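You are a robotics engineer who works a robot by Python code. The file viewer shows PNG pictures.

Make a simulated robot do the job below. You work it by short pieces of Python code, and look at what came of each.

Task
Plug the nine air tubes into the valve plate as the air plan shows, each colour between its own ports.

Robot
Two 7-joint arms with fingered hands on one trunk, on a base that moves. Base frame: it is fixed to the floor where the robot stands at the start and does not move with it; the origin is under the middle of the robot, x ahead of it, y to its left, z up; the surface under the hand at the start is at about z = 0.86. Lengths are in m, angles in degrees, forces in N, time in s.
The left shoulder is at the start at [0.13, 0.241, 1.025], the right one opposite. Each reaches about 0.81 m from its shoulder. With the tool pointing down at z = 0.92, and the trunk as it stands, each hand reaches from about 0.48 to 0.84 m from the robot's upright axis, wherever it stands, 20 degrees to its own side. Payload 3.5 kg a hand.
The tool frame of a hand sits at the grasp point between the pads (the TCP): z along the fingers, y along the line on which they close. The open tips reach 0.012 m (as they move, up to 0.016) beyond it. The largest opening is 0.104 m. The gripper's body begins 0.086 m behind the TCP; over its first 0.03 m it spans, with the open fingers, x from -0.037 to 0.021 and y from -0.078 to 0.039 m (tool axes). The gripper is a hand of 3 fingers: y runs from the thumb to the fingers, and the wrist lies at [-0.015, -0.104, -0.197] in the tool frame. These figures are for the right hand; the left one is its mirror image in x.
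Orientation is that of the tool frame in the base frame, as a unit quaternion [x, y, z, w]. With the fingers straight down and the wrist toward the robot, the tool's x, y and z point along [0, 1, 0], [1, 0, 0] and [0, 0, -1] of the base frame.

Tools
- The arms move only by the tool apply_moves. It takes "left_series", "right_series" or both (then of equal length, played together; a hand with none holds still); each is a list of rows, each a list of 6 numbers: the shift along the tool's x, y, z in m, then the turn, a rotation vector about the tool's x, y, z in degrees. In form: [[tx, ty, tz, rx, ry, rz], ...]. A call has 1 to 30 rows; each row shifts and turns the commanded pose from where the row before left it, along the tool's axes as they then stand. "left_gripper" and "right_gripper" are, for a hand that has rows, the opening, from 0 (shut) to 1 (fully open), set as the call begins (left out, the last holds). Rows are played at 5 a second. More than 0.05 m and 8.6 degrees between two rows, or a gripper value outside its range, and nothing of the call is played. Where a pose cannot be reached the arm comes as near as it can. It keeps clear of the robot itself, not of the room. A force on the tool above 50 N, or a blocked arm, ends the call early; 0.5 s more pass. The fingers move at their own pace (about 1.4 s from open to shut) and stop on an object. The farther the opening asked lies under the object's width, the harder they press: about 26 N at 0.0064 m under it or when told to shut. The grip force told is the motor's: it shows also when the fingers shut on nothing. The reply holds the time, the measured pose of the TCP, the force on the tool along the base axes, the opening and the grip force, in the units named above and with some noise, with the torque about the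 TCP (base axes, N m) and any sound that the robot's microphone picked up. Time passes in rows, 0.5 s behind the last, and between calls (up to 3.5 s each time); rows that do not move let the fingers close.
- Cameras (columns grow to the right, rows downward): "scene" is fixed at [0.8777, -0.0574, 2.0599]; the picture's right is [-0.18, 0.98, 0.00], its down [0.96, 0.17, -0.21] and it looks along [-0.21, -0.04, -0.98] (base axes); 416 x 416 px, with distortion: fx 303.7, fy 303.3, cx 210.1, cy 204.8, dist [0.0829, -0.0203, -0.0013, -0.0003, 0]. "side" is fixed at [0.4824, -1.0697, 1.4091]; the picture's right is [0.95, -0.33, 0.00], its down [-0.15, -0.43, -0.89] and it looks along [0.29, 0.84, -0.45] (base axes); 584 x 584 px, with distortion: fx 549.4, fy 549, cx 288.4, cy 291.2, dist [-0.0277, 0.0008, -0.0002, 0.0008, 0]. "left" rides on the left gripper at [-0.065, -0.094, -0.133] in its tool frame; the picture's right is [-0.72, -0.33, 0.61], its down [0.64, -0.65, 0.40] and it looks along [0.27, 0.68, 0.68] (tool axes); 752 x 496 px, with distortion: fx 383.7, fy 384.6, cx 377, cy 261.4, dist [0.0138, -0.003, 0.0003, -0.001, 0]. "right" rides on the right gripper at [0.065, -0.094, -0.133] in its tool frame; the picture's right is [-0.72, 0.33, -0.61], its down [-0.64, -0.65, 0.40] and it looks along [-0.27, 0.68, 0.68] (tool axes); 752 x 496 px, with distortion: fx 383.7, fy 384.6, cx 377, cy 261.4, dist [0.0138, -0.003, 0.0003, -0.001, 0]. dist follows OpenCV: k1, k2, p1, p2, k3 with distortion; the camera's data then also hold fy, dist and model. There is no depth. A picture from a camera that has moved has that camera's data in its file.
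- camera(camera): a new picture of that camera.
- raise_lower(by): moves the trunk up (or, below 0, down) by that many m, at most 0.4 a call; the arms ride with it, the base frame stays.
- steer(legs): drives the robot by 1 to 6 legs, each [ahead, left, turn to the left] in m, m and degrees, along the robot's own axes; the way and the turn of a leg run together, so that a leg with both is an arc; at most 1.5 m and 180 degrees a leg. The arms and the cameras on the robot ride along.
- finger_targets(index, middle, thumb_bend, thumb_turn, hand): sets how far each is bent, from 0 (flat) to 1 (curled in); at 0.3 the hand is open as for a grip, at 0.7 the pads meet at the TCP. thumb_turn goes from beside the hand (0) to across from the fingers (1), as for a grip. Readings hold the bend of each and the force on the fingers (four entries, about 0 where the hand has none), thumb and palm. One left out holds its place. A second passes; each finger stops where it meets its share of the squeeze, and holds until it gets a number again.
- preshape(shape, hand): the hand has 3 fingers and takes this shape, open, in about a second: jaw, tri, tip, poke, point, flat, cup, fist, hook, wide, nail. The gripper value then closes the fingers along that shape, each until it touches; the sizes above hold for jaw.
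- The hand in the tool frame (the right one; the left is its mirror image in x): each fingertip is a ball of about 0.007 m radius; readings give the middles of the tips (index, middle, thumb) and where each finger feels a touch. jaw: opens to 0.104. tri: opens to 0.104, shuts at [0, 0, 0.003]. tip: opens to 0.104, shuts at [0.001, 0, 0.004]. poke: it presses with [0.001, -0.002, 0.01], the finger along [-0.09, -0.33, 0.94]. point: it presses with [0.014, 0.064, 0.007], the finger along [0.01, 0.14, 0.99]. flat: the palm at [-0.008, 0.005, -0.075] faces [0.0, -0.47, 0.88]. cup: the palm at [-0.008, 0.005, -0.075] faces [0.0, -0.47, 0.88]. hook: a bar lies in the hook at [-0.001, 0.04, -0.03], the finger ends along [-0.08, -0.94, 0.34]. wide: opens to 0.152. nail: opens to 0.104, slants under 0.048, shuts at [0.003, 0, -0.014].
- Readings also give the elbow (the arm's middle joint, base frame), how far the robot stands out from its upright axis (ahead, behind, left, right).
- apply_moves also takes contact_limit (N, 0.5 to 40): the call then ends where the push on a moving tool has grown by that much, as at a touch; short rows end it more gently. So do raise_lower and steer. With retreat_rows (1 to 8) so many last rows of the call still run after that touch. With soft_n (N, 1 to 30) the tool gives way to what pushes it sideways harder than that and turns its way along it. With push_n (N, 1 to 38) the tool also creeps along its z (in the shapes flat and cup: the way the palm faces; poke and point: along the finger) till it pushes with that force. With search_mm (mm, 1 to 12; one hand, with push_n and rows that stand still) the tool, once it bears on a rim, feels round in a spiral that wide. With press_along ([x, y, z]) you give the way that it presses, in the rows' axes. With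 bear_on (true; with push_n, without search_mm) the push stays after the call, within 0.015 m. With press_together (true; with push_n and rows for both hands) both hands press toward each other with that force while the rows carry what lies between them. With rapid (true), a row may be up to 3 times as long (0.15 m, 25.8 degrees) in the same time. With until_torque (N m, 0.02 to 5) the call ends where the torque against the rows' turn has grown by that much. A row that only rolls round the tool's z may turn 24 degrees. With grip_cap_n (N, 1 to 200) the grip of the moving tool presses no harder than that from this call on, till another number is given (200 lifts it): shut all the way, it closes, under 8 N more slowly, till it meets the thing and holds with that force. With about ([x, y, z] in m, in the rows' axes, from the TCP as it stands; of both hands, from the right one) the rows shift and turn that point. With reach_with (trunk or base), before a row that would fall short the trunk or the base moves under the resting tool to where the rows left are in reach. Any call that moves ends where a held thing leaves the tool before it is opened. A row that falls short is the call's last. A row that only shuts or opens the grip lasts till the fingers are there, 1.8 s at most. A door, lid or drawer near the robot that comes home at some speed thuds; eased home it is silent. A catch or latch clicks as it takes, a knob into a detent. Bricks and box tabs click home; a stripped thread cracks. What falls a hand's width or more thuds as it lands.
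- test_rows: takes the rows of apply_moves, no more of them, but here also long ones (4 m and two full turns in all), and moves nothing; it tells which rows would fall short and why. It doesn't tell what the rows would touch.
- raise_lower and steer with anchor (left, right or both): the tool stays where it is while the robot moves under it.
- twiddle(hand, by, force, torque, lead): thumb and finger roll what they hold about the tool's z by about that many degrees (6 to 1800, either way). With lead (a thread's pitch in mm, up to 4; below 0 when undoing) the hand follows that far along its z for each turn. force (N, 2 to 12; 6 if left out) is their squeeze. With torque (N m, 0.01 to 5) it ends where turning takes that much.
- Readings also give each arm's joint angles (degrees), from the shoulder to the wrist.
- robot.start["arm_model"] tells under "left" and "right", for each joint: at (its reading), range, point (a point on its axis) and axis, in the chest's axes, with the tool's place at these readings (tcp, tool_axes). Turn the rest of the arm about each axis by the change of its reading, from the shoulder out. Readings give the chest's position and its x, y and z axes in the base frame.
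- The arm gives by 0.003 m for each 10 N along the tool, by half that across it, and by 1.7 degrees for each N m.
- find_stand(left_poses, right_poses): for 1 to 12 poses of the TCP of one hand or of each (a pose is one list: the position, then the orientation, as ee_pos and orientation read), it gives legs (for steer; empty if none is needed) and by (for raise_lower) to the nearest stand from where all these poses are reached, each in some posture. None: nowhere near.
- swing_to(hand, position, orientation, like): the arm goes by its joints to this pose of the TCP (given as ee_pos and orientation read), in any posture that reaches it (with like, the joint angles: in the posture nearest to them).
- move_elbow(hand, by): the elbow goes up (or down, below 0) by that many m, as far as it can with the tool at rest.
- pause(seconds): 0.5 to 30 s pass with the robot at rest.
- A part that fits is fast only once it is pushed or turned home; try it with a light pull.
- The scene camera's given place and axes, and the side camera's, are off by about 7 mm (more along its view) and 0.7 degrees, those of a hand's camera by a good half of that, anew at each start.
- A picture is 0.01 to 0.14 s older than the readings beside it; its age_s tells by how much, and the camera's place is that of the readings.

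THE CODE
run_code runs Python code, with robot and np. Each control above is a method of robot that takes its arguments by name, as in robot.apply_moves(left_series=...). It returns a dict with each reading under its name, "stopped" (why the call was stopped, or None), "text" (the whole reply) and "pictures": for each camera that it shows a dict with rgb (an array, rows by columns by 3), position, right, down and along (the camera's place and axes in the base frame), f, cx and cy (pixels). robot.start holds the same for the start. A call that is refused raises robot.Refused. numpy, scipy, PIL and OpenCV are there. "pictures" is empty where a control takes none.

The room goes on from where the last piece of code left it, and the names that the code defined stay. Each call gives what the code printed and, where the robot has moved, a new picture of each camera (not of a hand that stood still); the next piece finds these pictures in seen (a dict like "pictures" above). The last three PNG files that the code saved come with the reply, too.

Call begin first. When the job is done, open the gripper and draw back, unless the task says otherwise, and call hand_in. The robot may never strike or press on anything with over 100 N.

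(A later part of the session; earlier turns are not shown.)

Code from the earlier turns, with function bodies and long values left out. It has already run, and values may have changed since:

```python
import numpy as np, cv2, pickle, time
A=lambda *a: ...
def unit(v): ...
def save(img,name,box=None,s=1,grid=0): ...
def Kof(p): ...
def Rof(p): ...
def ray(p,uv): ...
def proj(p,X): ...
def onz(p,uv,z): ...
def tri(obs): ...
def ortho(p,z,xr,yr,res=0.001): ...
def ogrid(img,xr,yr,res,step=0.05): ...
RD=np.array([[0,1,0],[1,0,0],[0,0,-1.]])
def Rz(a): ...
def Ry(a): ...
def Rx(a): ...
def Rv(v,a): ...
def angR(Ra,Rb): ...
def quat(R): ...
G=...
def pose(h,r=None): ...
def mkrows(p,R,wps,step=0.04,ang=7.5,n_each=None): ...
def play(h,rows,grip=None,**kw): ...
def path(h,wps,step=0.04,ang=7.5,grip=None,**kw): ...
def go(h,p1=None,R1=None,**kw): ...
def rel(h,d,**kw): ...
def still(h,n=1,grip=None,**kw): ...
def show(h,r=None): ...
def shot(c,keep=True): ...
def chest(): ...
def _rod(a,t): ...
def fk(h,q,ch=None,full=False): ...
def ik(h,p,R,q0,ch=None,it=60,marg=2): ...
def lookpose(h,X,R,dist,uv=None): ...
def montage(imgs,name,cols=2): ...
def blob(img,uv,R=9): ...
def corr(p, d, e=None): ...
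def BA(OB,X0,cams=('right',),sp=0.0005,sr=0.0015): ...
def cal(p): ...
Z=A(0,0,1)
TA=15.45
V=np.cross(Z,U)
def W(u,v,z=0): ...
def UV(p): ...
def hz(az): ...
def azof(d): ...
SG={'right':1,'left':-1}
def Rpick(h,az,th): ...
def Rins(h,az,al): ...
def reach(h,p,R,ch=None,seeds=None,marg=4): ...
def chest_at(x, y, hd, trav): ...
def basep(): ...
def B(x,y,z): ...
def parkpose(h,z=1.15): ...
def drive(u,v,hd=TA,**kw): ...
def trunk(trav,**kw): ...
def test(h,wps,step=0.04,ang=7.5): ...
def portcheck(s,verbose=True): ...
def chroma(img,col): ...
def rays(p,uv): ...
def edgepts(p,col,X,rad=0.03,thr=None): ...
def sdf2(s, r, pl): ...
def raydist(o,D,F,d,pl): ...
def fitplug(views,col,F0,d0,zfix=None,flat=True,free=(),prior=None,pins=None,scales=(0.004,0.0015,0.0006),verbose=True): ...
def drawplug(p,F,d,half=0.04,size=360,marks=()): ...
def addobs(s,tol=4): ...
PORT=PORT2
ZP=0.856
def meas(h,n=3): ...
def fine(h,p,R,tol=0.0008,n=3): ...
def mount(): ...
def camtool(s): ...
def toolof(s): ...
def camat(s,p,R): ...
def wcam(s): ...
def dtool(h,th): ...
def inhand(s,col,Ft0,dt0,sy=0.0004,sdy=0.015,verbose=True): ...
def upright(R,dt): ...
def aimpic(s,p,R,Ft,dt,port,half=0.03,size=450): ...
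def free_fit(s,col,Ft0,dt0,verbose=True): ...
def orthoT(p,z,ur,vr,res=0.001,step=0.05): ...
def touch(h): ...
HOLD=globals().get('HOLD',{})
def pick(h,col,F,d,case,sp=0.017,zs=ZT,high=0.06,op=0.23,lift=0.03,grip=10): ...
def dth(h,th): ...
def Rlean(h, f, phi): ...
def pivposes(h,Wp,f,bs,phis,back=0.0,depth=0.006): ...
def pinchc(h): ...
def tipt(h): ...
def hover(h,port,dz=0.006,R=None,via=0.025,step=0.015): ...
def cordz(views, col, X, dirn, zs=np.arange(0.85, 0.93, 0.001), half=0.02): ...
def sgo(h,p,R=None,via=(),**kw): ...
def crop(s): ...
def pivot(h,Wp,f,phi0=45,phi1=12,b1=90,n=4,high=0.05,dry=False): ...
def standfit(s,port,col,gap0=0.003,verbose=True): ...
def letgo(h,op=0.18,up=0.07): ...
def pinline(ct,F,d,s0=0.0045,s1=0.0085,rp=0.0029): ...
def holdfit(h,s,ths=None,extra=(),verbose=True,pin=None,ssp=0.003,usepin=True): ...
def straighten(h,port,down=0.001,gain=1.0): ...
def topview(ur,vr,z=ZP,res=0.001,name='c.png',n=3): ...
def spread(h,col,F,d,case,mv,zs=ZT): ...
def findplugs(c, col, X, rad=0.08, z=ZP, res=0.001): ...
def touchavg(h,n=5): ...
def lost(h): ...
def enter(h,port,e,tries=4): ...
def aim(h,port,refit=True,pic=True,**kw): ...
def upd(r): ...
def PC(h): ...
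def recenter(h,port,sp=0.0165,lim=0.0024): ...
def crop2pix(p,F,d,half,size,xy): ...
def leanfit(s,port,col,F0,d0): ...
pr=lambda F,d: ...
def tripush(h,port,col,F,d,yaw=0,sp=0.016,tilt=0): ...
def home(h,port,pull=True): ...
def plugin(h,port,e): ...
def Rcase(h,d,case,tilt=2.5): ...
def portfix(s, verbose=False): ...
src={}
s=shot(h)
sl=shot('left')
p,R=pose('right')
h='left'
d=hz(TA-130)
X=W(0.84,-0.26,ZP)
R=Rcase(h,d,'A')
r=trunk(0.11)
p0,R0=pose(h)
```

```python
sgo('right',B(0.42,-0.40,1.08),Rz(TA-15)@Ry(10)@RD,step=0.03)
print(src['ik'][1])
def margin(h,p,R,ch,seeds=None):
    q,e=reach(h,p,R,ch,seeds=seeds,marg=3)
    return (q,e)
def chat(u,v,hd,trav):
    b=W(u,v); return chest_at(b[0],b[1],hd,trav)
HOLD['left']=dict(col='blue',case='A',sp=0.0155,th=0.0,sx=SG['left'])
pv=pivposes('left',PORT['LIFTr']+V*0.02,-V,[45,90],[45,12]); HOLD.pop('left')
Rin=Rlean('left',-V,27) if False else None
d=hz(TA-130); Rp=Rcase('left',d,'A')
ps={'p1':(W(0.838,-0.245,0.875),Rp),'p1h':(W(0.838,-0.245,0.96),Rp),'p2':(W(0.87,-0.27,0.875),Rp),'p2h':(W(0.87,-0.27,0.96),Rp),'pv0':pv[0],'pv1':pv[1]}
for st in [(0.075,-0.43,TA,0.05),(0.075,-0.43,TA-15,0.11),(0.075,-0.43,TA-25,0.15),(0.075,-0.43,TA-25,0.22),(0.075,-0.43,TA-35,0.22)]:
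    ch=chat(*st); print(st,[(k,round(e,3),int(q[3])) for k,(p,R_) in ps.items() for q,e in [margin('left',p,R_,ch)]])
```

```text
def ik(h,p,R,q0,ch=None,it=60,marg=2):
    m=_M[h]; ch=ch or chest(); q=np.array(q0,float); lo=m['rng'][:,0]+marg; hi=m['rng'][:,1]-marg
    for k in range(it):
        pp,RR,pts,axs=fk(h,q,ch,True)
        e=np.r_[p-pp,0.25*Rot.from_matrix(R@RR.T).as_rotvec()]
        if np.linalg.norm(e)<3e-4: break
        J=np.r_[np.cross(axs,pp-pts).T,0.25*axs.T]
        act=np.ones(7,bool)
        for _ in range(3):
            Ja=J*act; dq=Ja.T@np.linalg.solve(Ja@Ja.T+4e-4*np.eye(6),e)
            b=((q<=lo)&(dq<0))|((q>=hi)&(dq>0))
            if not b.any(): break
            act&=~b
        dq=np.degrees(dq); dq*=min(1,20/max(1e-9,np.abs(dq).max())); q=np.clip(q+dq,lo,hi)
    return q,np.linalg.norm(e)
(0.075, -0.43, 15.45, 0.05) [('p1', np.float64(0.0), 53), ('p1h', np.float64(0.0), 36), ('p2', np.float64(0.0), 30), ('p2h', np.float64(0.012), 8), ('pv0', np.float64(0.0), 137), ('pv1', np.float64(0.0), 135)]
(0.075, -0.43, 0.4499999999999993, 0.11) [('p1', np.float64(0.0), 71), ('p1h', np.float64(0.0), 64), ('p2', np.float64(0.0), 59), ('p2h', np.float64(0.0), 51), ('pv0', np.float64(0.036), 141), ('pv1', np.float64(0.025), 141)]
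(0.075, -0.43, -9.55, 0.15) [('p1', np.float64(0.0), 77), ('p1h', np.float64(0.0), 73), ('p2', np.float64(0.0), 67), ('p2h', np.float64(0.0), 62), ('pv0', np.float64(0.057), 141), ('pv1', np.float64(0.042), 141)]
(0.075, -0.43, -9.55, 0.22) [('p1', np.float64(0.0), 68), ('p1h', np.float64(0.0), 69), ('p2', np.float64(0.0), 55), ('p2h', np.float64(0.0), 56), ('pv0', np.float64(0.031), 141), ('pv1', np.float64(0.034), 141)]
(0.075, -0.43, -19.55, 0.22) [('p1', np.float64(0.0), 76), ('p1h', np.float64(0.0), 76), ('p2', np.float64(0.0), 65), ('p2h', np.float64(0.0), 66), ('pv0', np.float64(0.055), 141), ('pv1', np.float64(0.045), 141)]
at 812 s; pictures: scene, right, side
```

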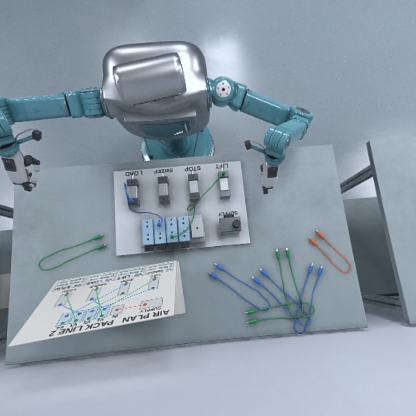

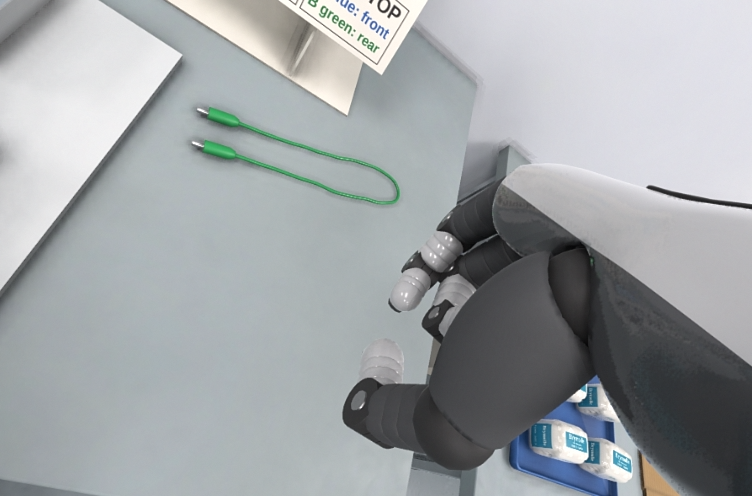

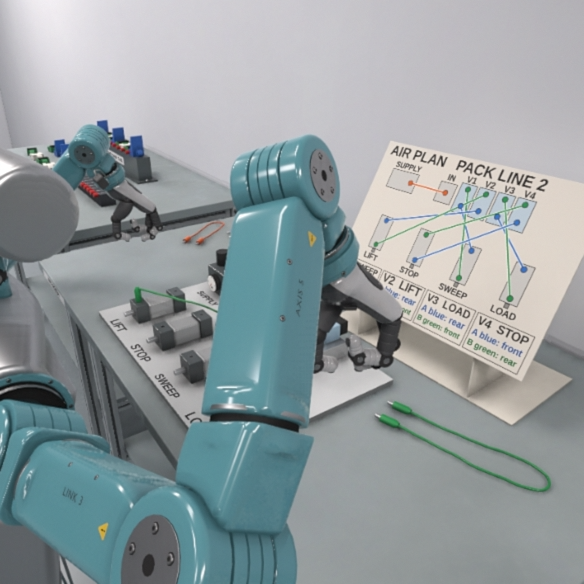

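```python
rel('left',(0,0,0.07),step=0.03)
trunk(0.15); drive(0.07,-0.43,hd=0.5)
print(UV(pose('left')[0]),UV(pose('right')[0]))
sgo(h,X+A(0,0,0.12),R,via=[(np.r_[(X[:2]+pose(h)[0][:2])/2,1.05],R)],step=0.03)
s=shot(h); L=findplugs(wcam(s),'blue',X,0.09)
save(orthoT(wcam(s),ZP,(0.70,1.12),(-0.42,0.25),0.0006,0.05),'a.png')
```

```text
base [ 0.0696 -0.4295] 0.5
[ 0.6191 -0.2092  1.0751] [ 0.3732 -0.9268  1.1198]
  plug blue [ 0.8607 -0.2826] az rel -130 score 115
  plug blue [ 0.8297 -0.2572] az rel -129 score 122
at 819 s; pictures: scene, right, left, side, a.png
```

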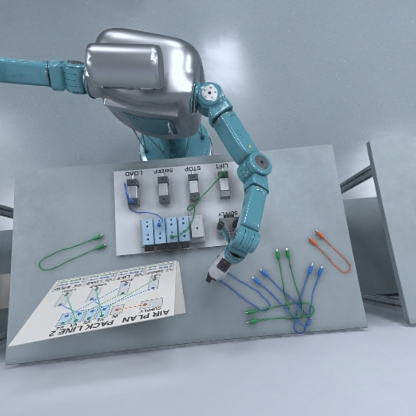

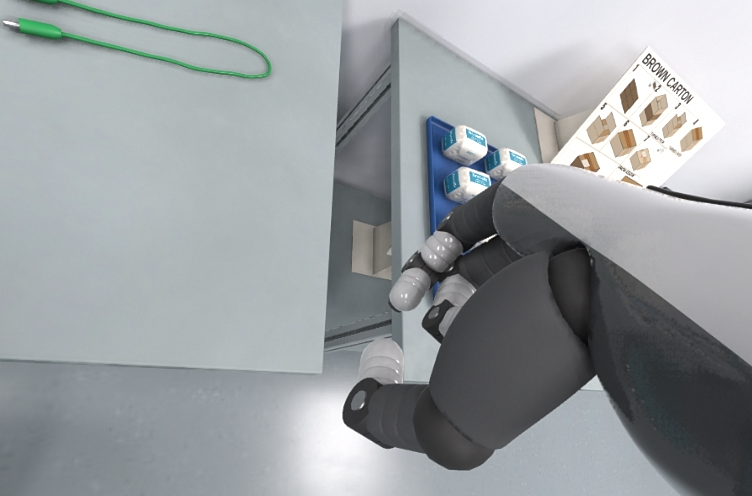

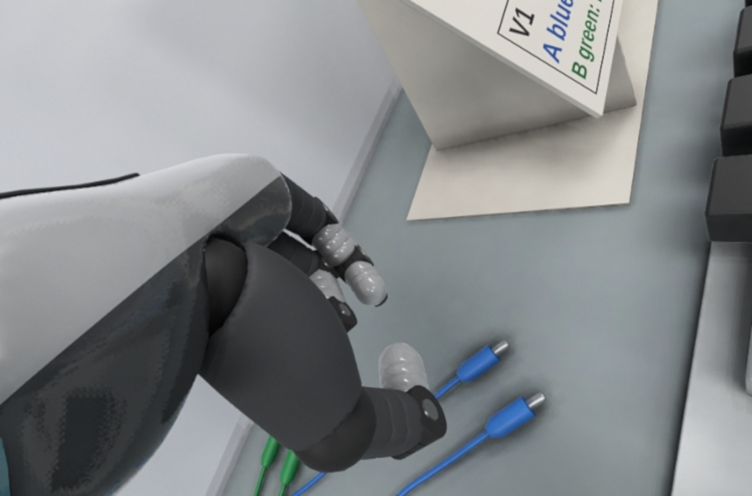

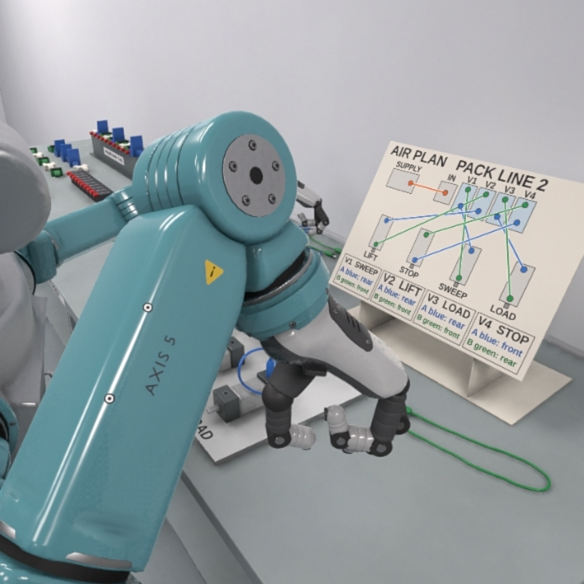

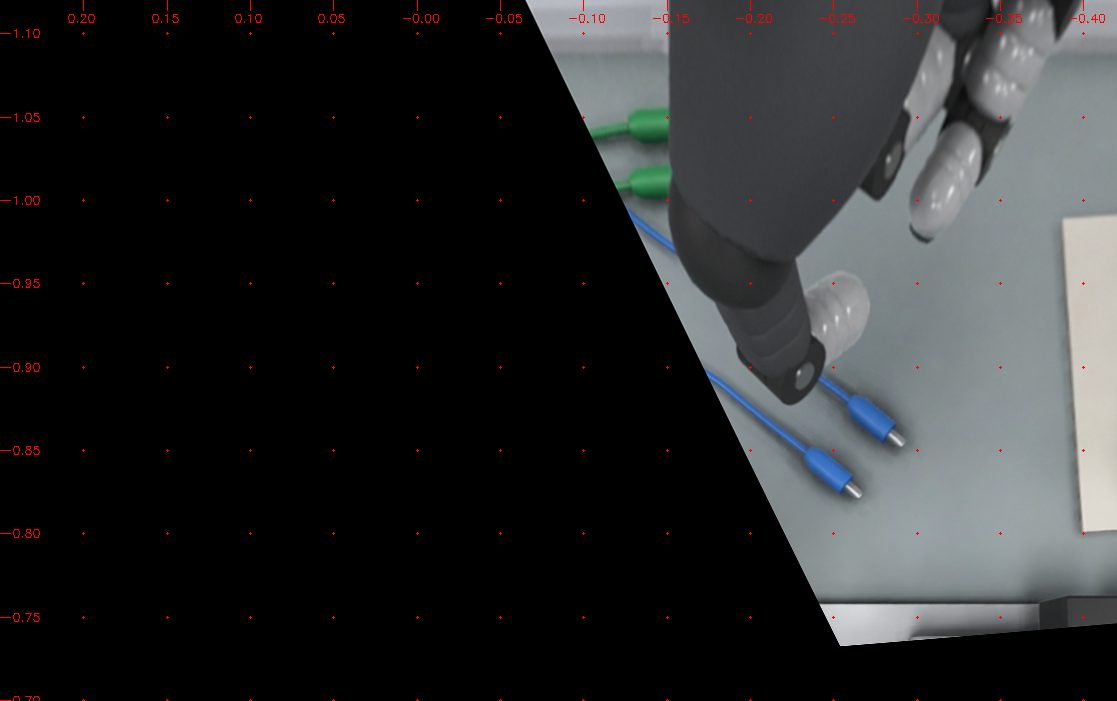

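```python
F,d=min(L,key=lambda t:UV(t[0])[0]); col='blue'
mv=np.cross(d,Z)*0.035
if UV(mv)[0]>0: mv=-mv
print(UV(mv))
spread(h,col,F,d,'A',mv)
s=shot(h); L=findplugs(wcam(s),col,F+mv*0.7,0.08)
save(orthoT(wcam(s),ZP,(0.70,1.0),(-0.42,-0.05),0.0006,0.05),'a.png')
```

```text
[-0.0271  0.0221  0.    ]
  (touch)
  w 0.0238 ff [0.0, 0.1, 0.0, 0.0, 0.4] F [0.3, -0.1, 0.3] tips [[-0.5, 19.7, 3.6], [0.3, -20.5, 3.6]] touch [None, None, [-3.2, -23.3, 12.3]]
  plug blue [ 0.8594 -0.2823] az rel -129 score 121
  plug blue [ 0.8078 -0.2374] az rel -140 score 142
at 834 s; pictures: scene, left, side, a.png
```

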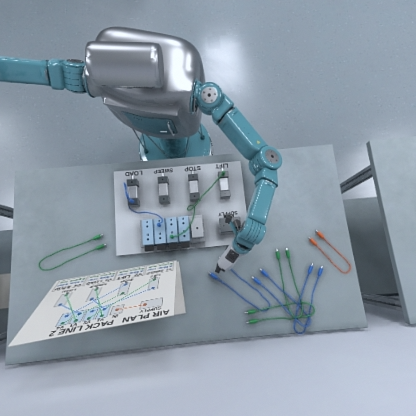

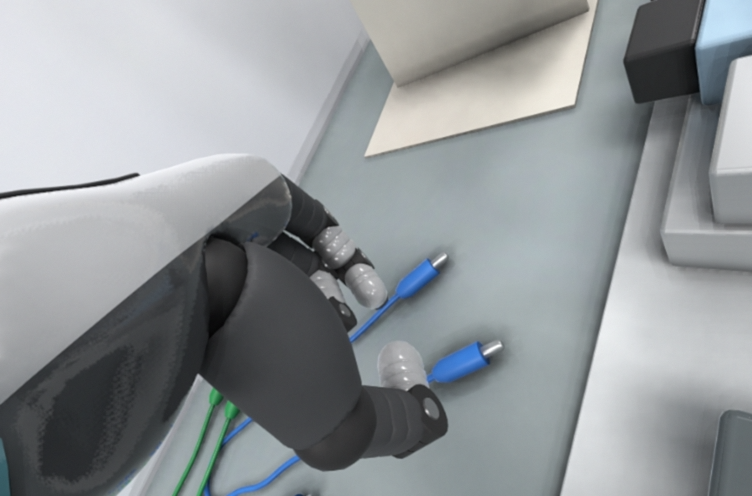

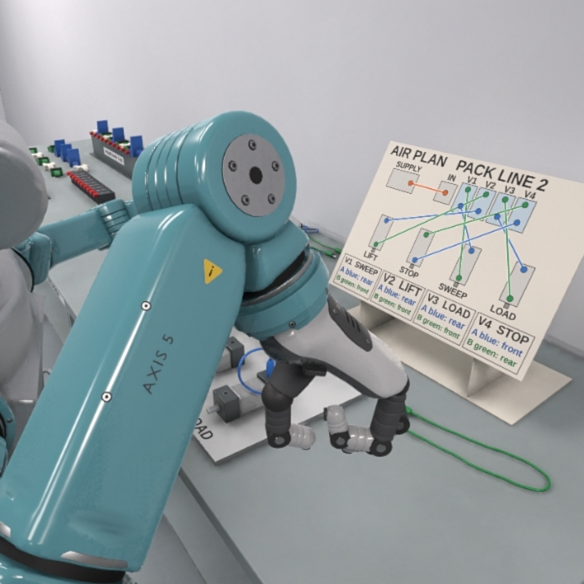

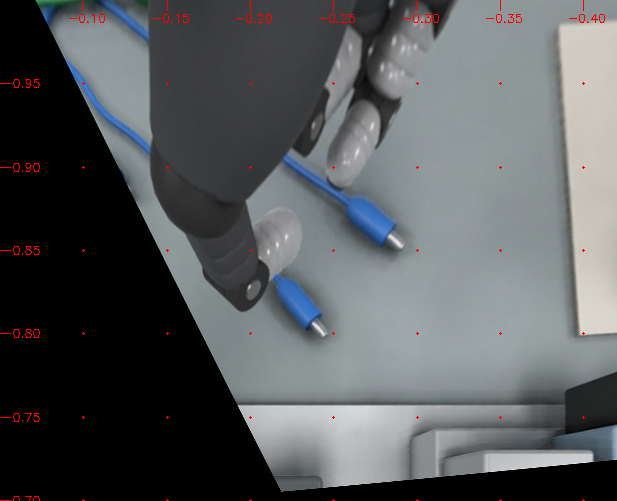

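```python
F,d=min(L,key=lambda t:UV(t[0])[0])
pick(h,col,F,d,'A',sp=0.0155)
holdfit(h,shot(h),ths=[-10,0,10],usepin=False); print(HOLD[h])
```

```text
(touch)
  touch z 0.8441 expected 0.842
  w 0.0248 ff [0.0, 0.1, 0.1, 0.0, 0.0] F [-0.2, -0.1, 0.0] tips [[-1.7, 18.7, -13.6], [-2.3, -19.5, -14.9]] touch None
  w 0.0076 ff [6.9, 0.0, 0.0, 0.0, 6.7] F [0.3, -0.2, 3.7] tips [[-3.1, 10.3, -14.2], [-3.4, -13.0, -14.2]] touch [[-3.9, 4.5, -12.3], None, [-2.7, -8.6, -13.9]]
  in tool F [-18.   -2.  -13.2] d [-1.    -0.002  0.001] pinch at 15.0 mm
  w 0.0064 ff [9.5, 0.0, 0.0, 0.0, 9.5] F [-0.5, 0.1, 0.5] tips [[-2.9, 9.1, -13.8], [-2.1, -13.3, -15.5]] touch [[-3.2, 5.7, -14.2], None, [-2.4, -8.9, -14.6]]
  hold d [-0.99 -0.1  -0.04] th -2.2 sp 14.5 off [-0.1 -0.   1.8] tip [-29.4  -4.8 -13.7] score 122 
{'col': 'blue', 'case': 'A', 'sp': 0.014969424206009812, 'th': np.float64(-2.2043455061329897), 'sx': -1, 'F': array([-0.0175, -0.0036, -0.0132]), 'd': array([-0.9942, -0.101 , -0.0383])}
at 844 s; pictures: scene, left, side, a.png
```

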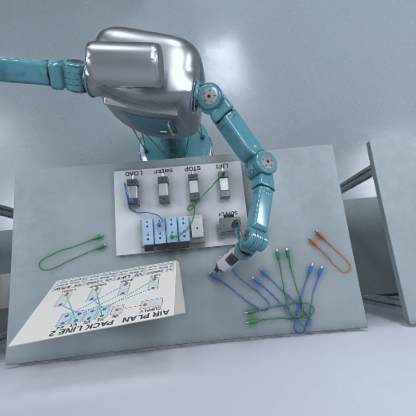

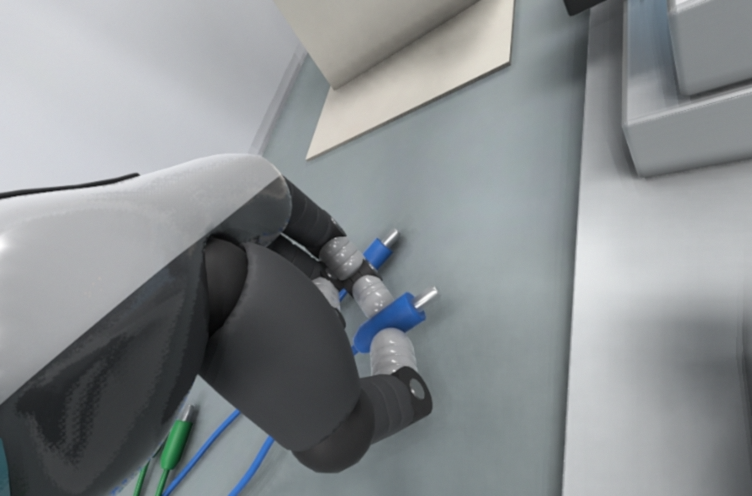

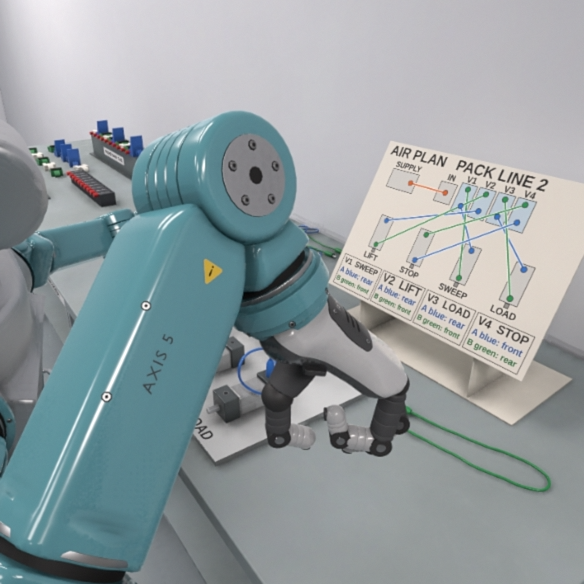

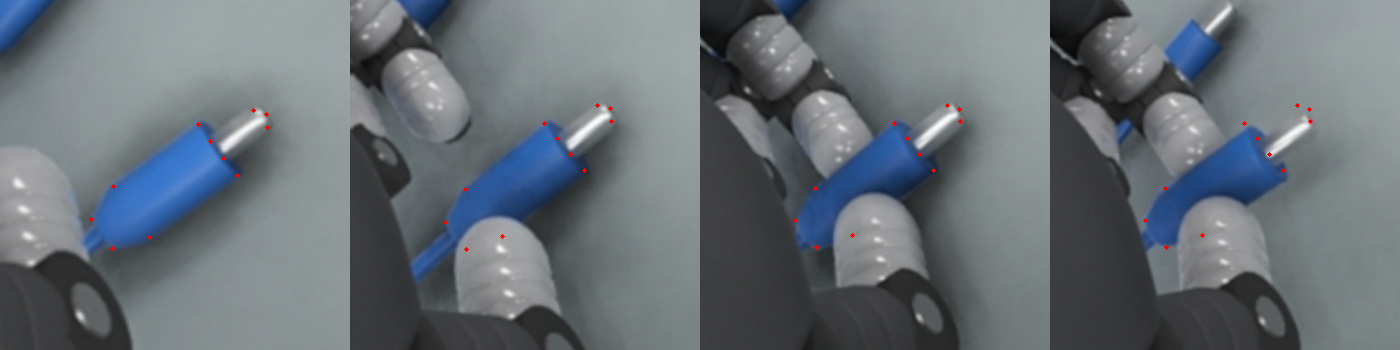

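```python
p,R=pose(h); Rn=Rcase(h,-V,'A')
sgo(h,W(0.70,-0.17,1.01),Rn,via=[(np.r_[p[:2],0.96],R),(W(0.79,-0.20,1.0),R)],step=0.02); touch(h)
r=drive(0.04,-0.42,anchor='left'); r=trunk(0.21,anchor='left'); touch(h)
topview((0.4,1.1),(-0.7,0.26),name='c.png')
pivot(h,PORT['LIFTr']+V*0.020,-V,dry=True)
```

```text
w 0.0064 ff [9.4, 0.0, 0.0, 0.0, 9.4] F [-0.4, 0.3, 0.5] tips [[-2.9, 9.1, -13.8], [-2.1, -13.3, -15.5]] touch [[-3.5, 4.3, -14.4], None, [-3.1, -7.8, -15.2]]
base [ 0.0413 -0.4235] 15.4
  w 0.0063 ff [9.5, 0.0, 0.1, 0.0, 9.4] F [-1.2, 0.9, -0.1] tips [[-2.9, 9.1, -13.8], [-2.1, -13.3, -15.5]] touch [[-2.6, 5.2, -14.3], None, [-3.3, -8.5, -14.9]]
at 853 s; pictures: scene, right, left, side, c.png
```

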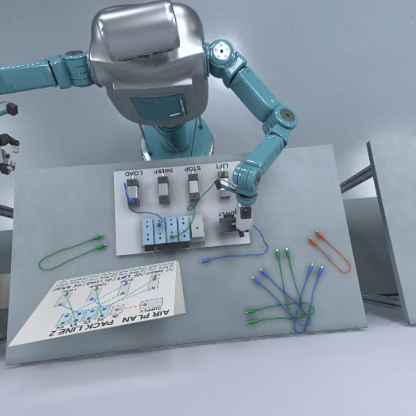

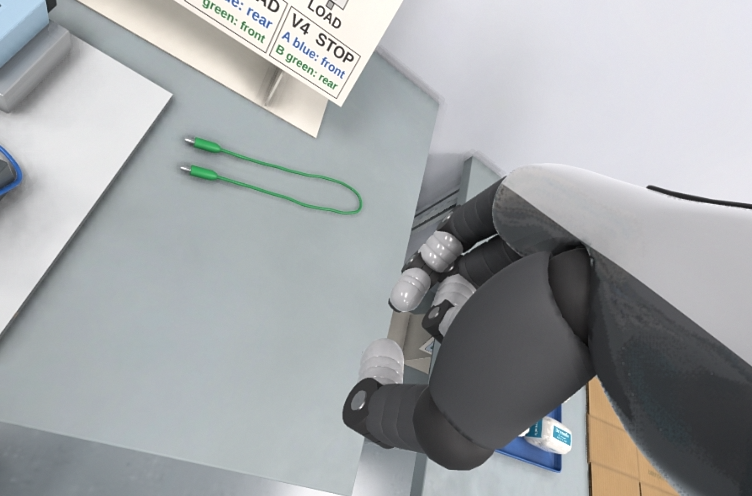

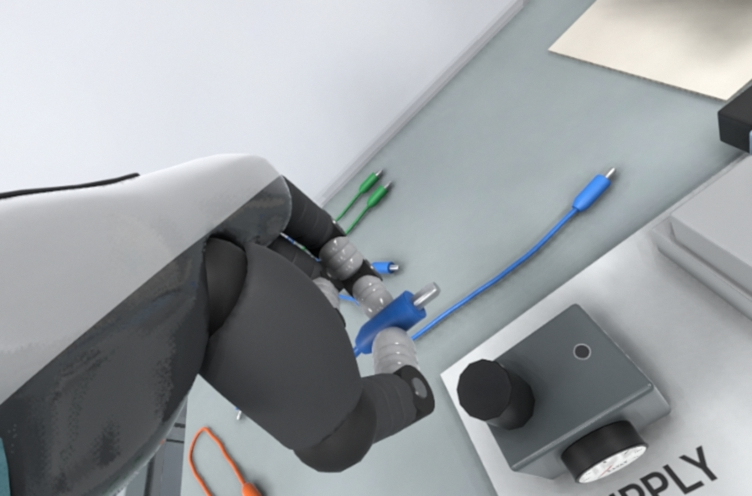

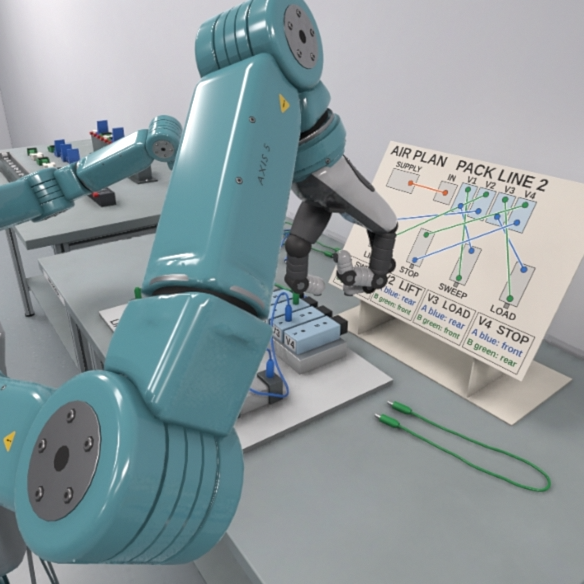

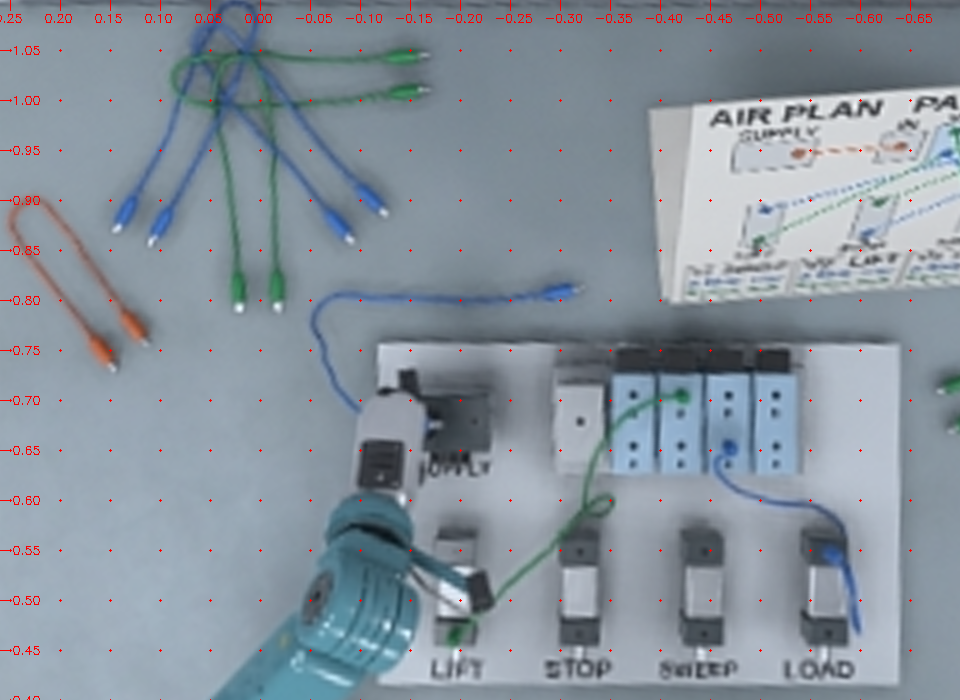

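```python
sgo(h,W(0.57,-0.14,1.0),step=0.02)
pivot(h,PORT['LIFTr']+V*0.020,-V)
topview((0.4,1.1),(-0.7,0.26),name='c.png');
```

```text
off target left 0.0045 0.6
  w 0.0059 ff [8.7, 0.0, 0.1, 0.0, 8.5] F [-0.7, 1.3, -1.4] tips [[-2.9, 9.1, -13.8], [-2.1, -13.3, -15.5]] touch [[-3.3, 3.7, -13.6], None, [-3.0, -7.7, -11.8]]
  w 0.0051 ff [10.5, 0.0, 0.0, 0.1, 9.5] F [-0.6, 2.7, 0.2] tips [[-2.9, 9.1, -13.8], [-2.1, -13.3, -15.5]] touch [[-0.1, 3.9, -9.4], None, [-1.1, -8.4, -9.0]]
  w 0.0051 ff [8.4, 0.0, 0.1, 0.1, 8.0] F [1.2, 0.6, -0.2] tips [[-2.9, 9.1, -13.8], [-2.9, -12.9, -14.6]] touch [[-1.4, 4.4, -10.1], None, [-2.4, -7.6, -11.8]]
  hold d [-0.45 -0.03  0.89] th 63.2 sp 16.2 off [ 3.3 -0.6  1.6] tip [-12.4  -3.6  12.3] score 126 pin 16.2/0.00*
at 868 s; pictures: scene, left, side, b.png, c.png
```

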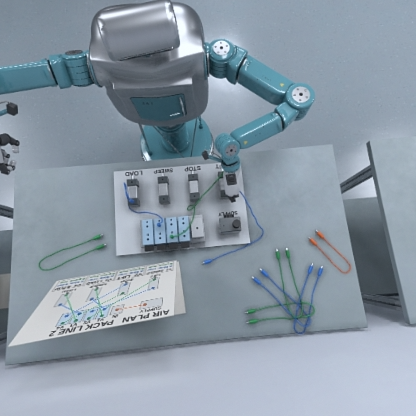

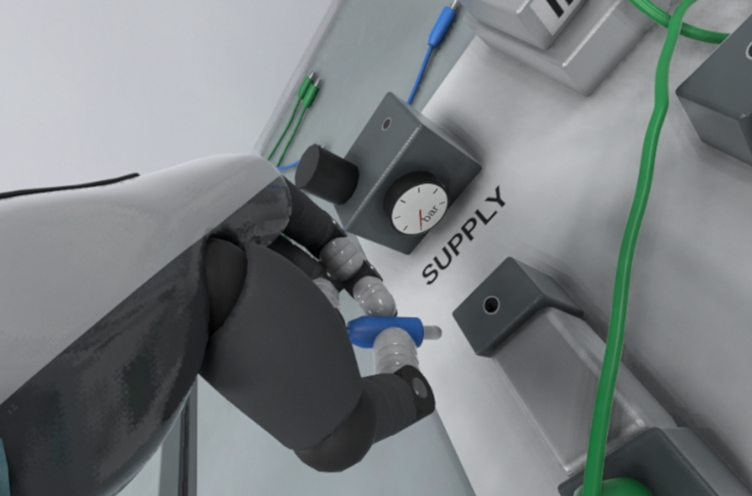

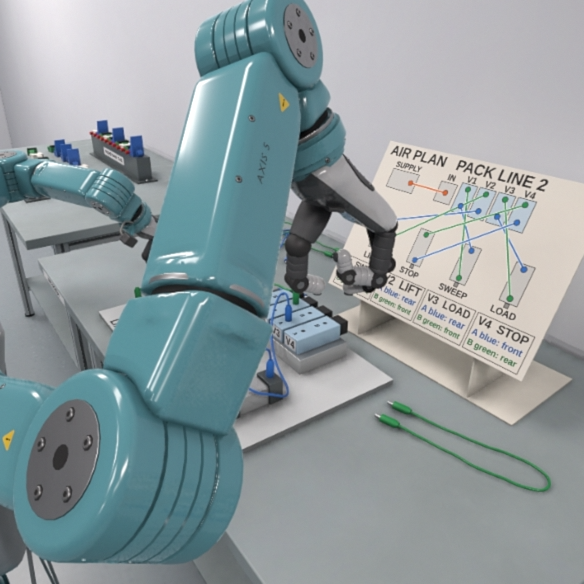

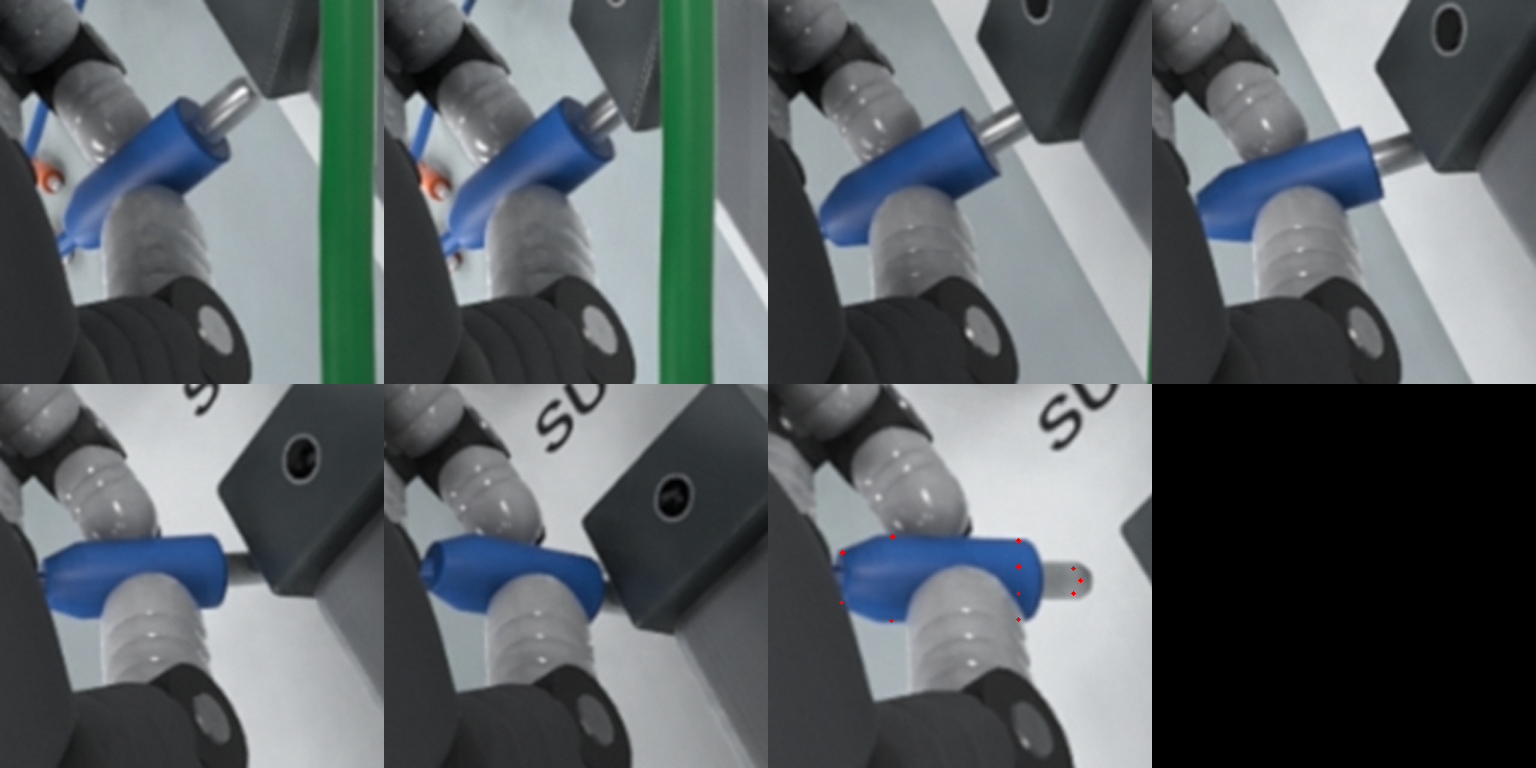

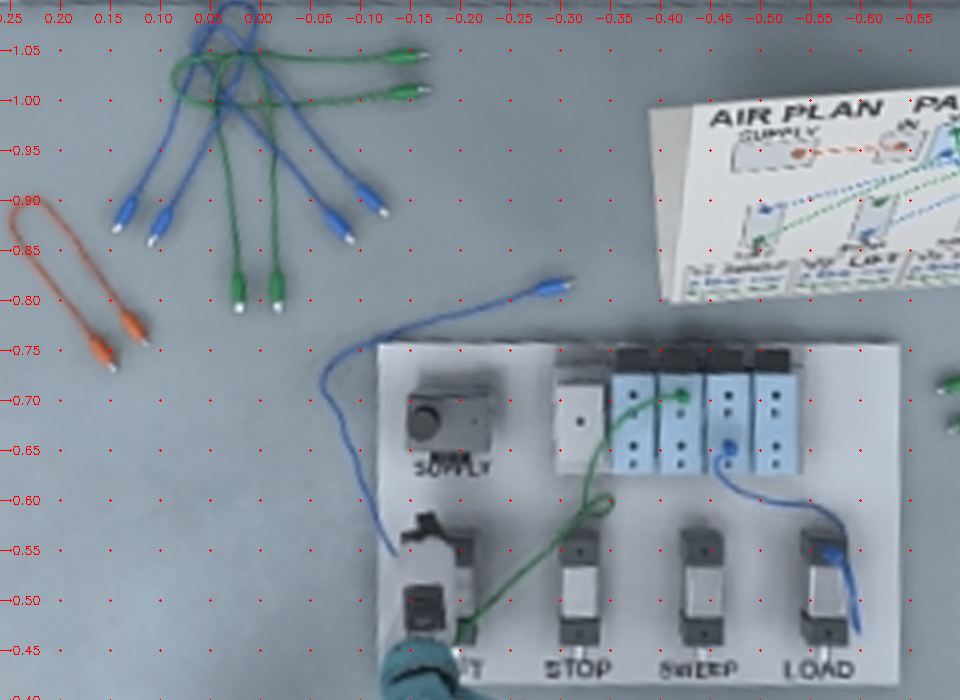

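```python
port='LIFTr'
hover(h,port,dz=0.008,via=0.012); e=aim(h,port)
e=enter(h,port,e)
home(h,port)
```

```text
tip-port [-0.1  0.2  8.8] lean [ 0.3 -1.5] th 62 sp 16.1 off 3.7 ports 3 True Fz -0.2
  tip-port [-0.4 -0.4  3.8] lean [ 0.  -1.3] th 62 sp 16.2 off 3.7 ports 3 True Fz -1.1
  tip-port [-0.3 -0.4  3.9] lean [-0.  -1.6] th 62 sp 16.1 off 3.7 ports 3 True Fz 0.4
  tip-port [-0.1 -0.1  2.9] lean [ 0.5 -1. ] th 63 sp 16.2 off 3.7 ports 3 True Fz 0.7
  (touch)
  tip-port [ 0.4 -0.5 -1.4] lean [ 0.6 -1.8] th 62 sp 15.8 off 3.7 ports 2 False Fz -0.3
  (touch)
  tip-port [ 0.3 -0.8 -1.4] lean [ 0.3 -2.7] th 61 sp 15.7 off 3.7 ports 2 False Fz 0.2
  (touch)
  tip-port [-0.3  0.2 -1.3] lean [ 0.6 -2.7] th 61 sp 15.7 off 3.7 ports 2 False Fz 0.2
  (touch)
  tip-port [-0.3  0.1 -1.2] lean [ 0.4 -2.9] th 61 sp 15.7 off 3.7 ports 2 False Fz 1.0
Traceback (most recent call last):
  File "code95", line 3, in <module>
    e=enter(h,port,e)
RuntimeError: not entered
at 882 s; pictures: scene, left, side, a.png
```

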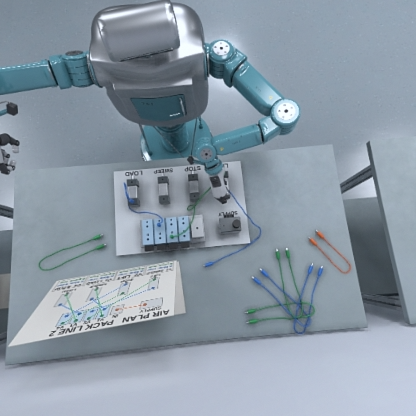

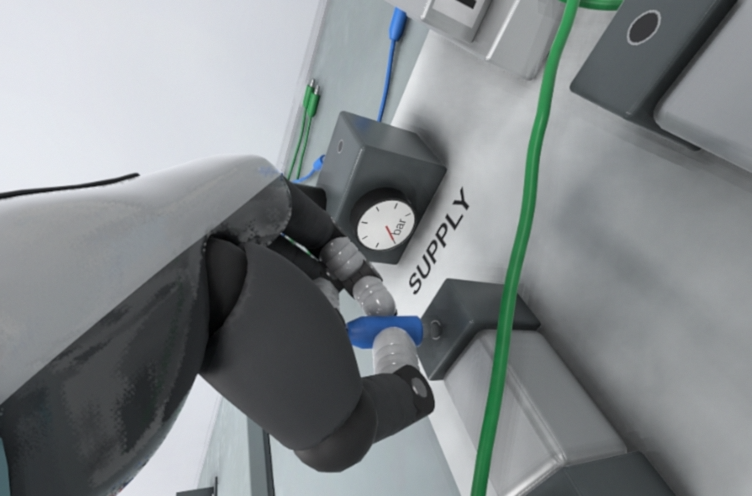

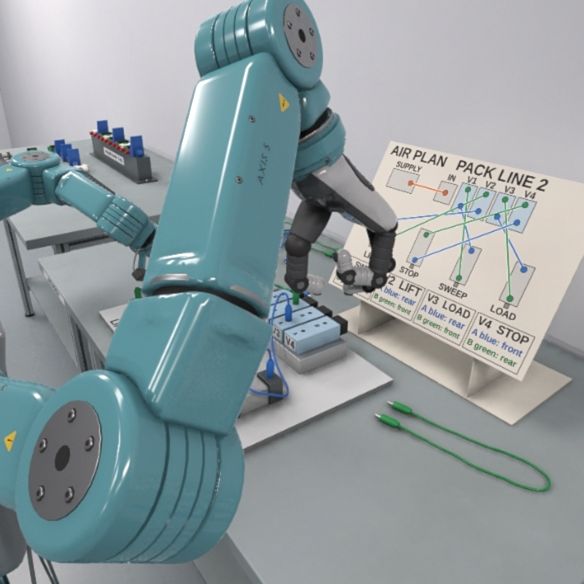

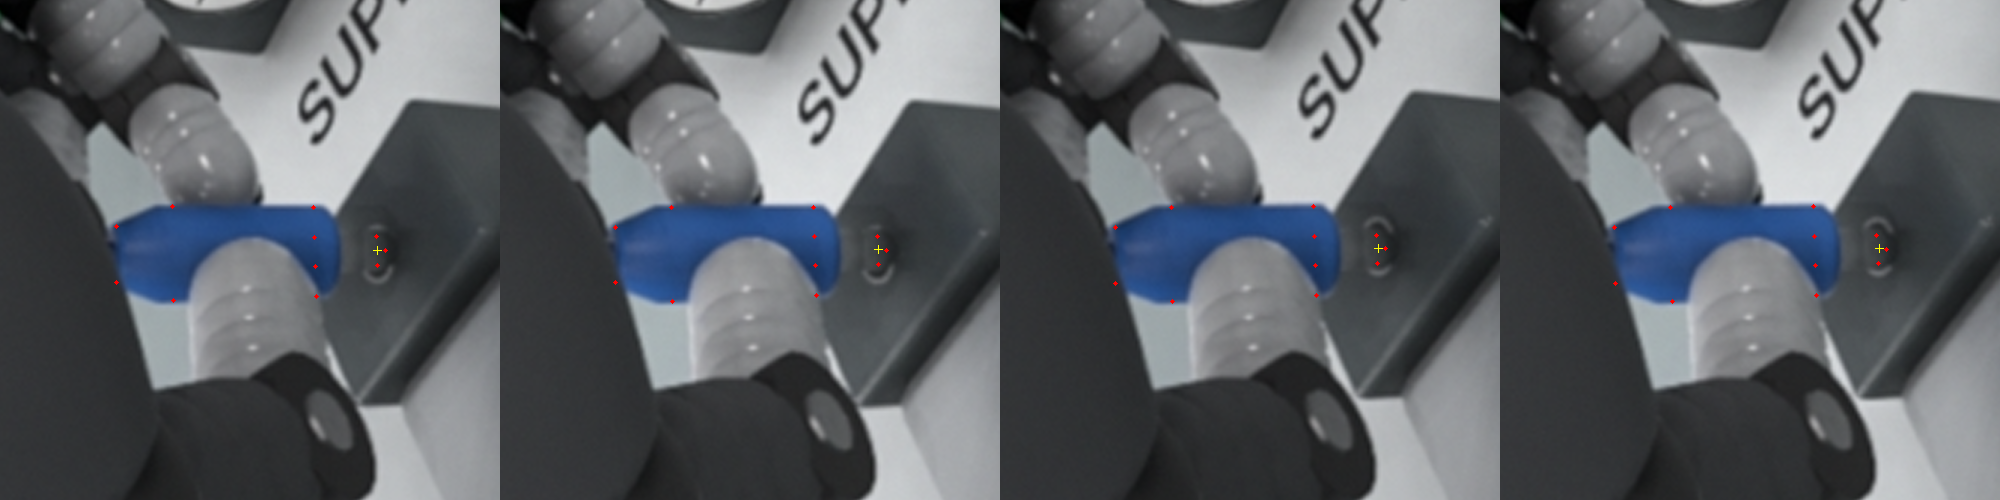

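```python
r0=still(h,4); f0=np.array(r0[h+'_force']); print(UV(f0), r0.get(h+'_mean force'))
r=rel(h,(0,0,-0.002),step=0.0007,contact_limit=6); r=still(h,4); print(UV(np.array(r[h+'_mean force'])))
e=aim(h,port); touch(h)
```

```text
[0.7813 0.1991 0.2   ] [0.17, 0.18, 0.97]
[0.3171 0.6593 4.32  ]
  tip-port [-0.4  0.1 -1.1] lean [-0.1 -2.7] th 61 sp 15.5 off 3.7 ports 2 False Fz 3.8
  w 0.0053 ff [10.1, 0.0, 0.0, 0.0, 10.0] F [-0.5, 1.3, 3.8] tips [[-2.9, 9.1, -13.8], [-1.7, -13.4, -15.4]] touch [[-1.3, 4.1, -11.0], None, [-1.9, -8.1, -9.9]]
at 884 s; pictures: scene, side, a.png
```

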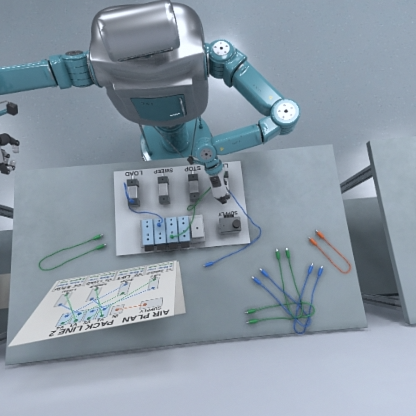

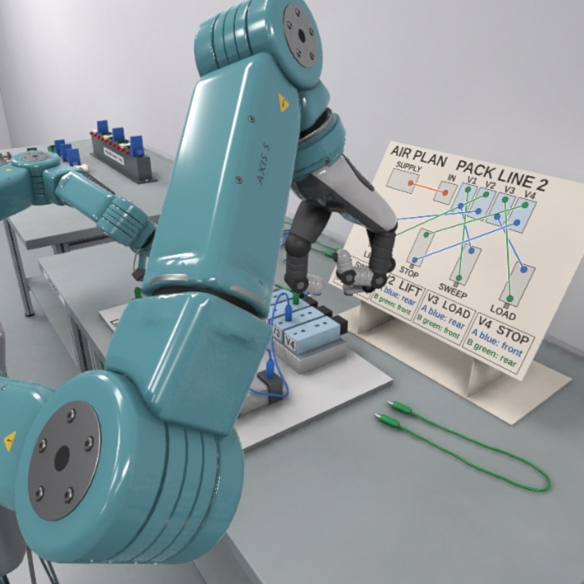

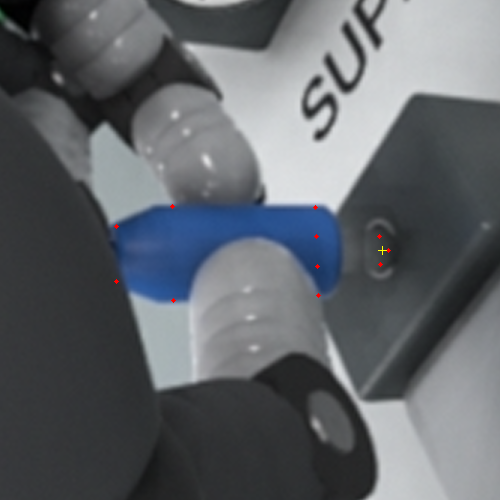

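```python
open('lib26.py','w').write('''
def rayh(h,port):
    p,R=pose(h); c=p+R@A(0.065*SG[h],-0.094,-0.133); v=PORT[port]-c; v[2]=0; return unit(v)
def enter(h,port,e,bias=(0.0010,0.0018,0.0003,0.0026,-0.0005)):
    a=[]; H=HOLD[h]; rh=rayh(h,port); b=rh*bias[0]
    if e[2]<0.0008:
        rel(h,(0,0,0.0012-e[2]+max(0,G['st'][h+'_force'][2])*0.0003),step=0.002); still(h,1); e=aim(h,port,pic=False)
    for k in range(4):
        x=e-b; dz=max(0.0008,min(e[2]-0.0035,0.004))
        if e[2]-dz<0.0006: break
        if k>0 and np.hypot(x[0],x[1])<0.0005: break
        if np.hypot(x[0],x[1])>0.005: raise RuntimeError('aim far off')
        g=0.9 if k==0 else 0.7
        rel(h,(-g*x[0],-g*x[1],-dz),step=0.002); still(h,1); e=aim(h,port,pic=False)
    a.append(G['aimpic']); G['used'].add(port)
    for k,bb in enumerate(bias):
        x=e-rh*bb
        if np.hypot(x[0],x[1])>0.0045: montage(a,'a.png',4); raise RuntimeError('aim far off')
        up=0.0015 if k>0 else 0
        if up: rel(h,(0,0,up),step=0.002)
        if np.hypot(x[0],x[1])>0.0003: rel(h,(-0.9*x[0],-0.9*x[1],0),step=0.001); still(h,1)
        r=rel(h,(0,0,-0.0050-e[2]-up),step=0.001,contact_limit=3.0); still(h,2)
        if lost(h): montage(a,'a.png',4); raise RuntimeError('lost')
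        e=aim(h,port,pic=False); a.append(G['aimpic'])
        if e[2]<-0.0026 and np.hypot(e[0],e[1])<0.0032: break
    else:
        montage(a[-4:],'a.png',4); raise RuntimeError('not entered')
    G.setdefault('bias',[]).append((h,port,round(e@rh*1000,1),round(e@np.cross(Z,rh)*1000,1)))
    for k in range(3):
        d=pose(h)[1]@H['d']
        if np.hypot(d[0],d[1])>0.06: e=straighten(h,port,gain=0.9)
        if e[2]<-0.0045: break
        r=rel(h,(0,0,-0.0025),step=0.001,contact_limit=5); still(h,2); e=aim(h,port,pic=False)
        if lost(h): montage(a,'a.png',4); raise RuntimeError('lost')
        if G['st'][h+'_force'][2]>5.5: break
    touch(h); a.append(G['aimpic']); montage([cv2.resize(x,(375,375),interpolation=cv2.INTER_AREA) for x in a[-4:]],'a.png',4); return e
''')
exec(open('lib26.py').read())
print(SG, UV(rayh(h,port)))
e=enter(h,port,e); print(G['bias'])
```

```text
{'right': 1, 'left': -1} [0.649  0.7608 0.    ]
  tip-port [-0.   0.4 -0.6] lean [ 0.6 -3.3] th 60 sp 15.8 off 3.8 ports 2 False Fz -0.9
  (touch)
  tip-port [ 1.8  1.8 -3.4] lean [ 1.1 -2.4] th 61 sp 15.9 off 3.6 ports 1 False Fz 0.6
  tip-port [ 0.9  0.9 -3.9] lean [ 1.4 -2.4] th 61 sp 15.5 off 3.6 ports 1 False Fz 3.1
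  tip-port [ 1.1  1.3 -5.2] lean [ 0.4 -1.4] th 62 sp 15.0 off 3.6 ports 1 False Fz 7.4
  w 0.0058 ff [10.1, 0.0, 0.0, 0.0, 10.4] F [-0.1, 0.5, 7.4] tips [[-2.9, 9.1, -13.8], [-1.7, -12.2, -15.1]] touch [[-1.0, 4.2, -10.4], None, [-0.9, -8.2, -10.5]]
[('left', 'LIFTr', np.float64(2.5), np.float64(-0.2))]
at 891 s; pictures: scene, left, side, a.png
```

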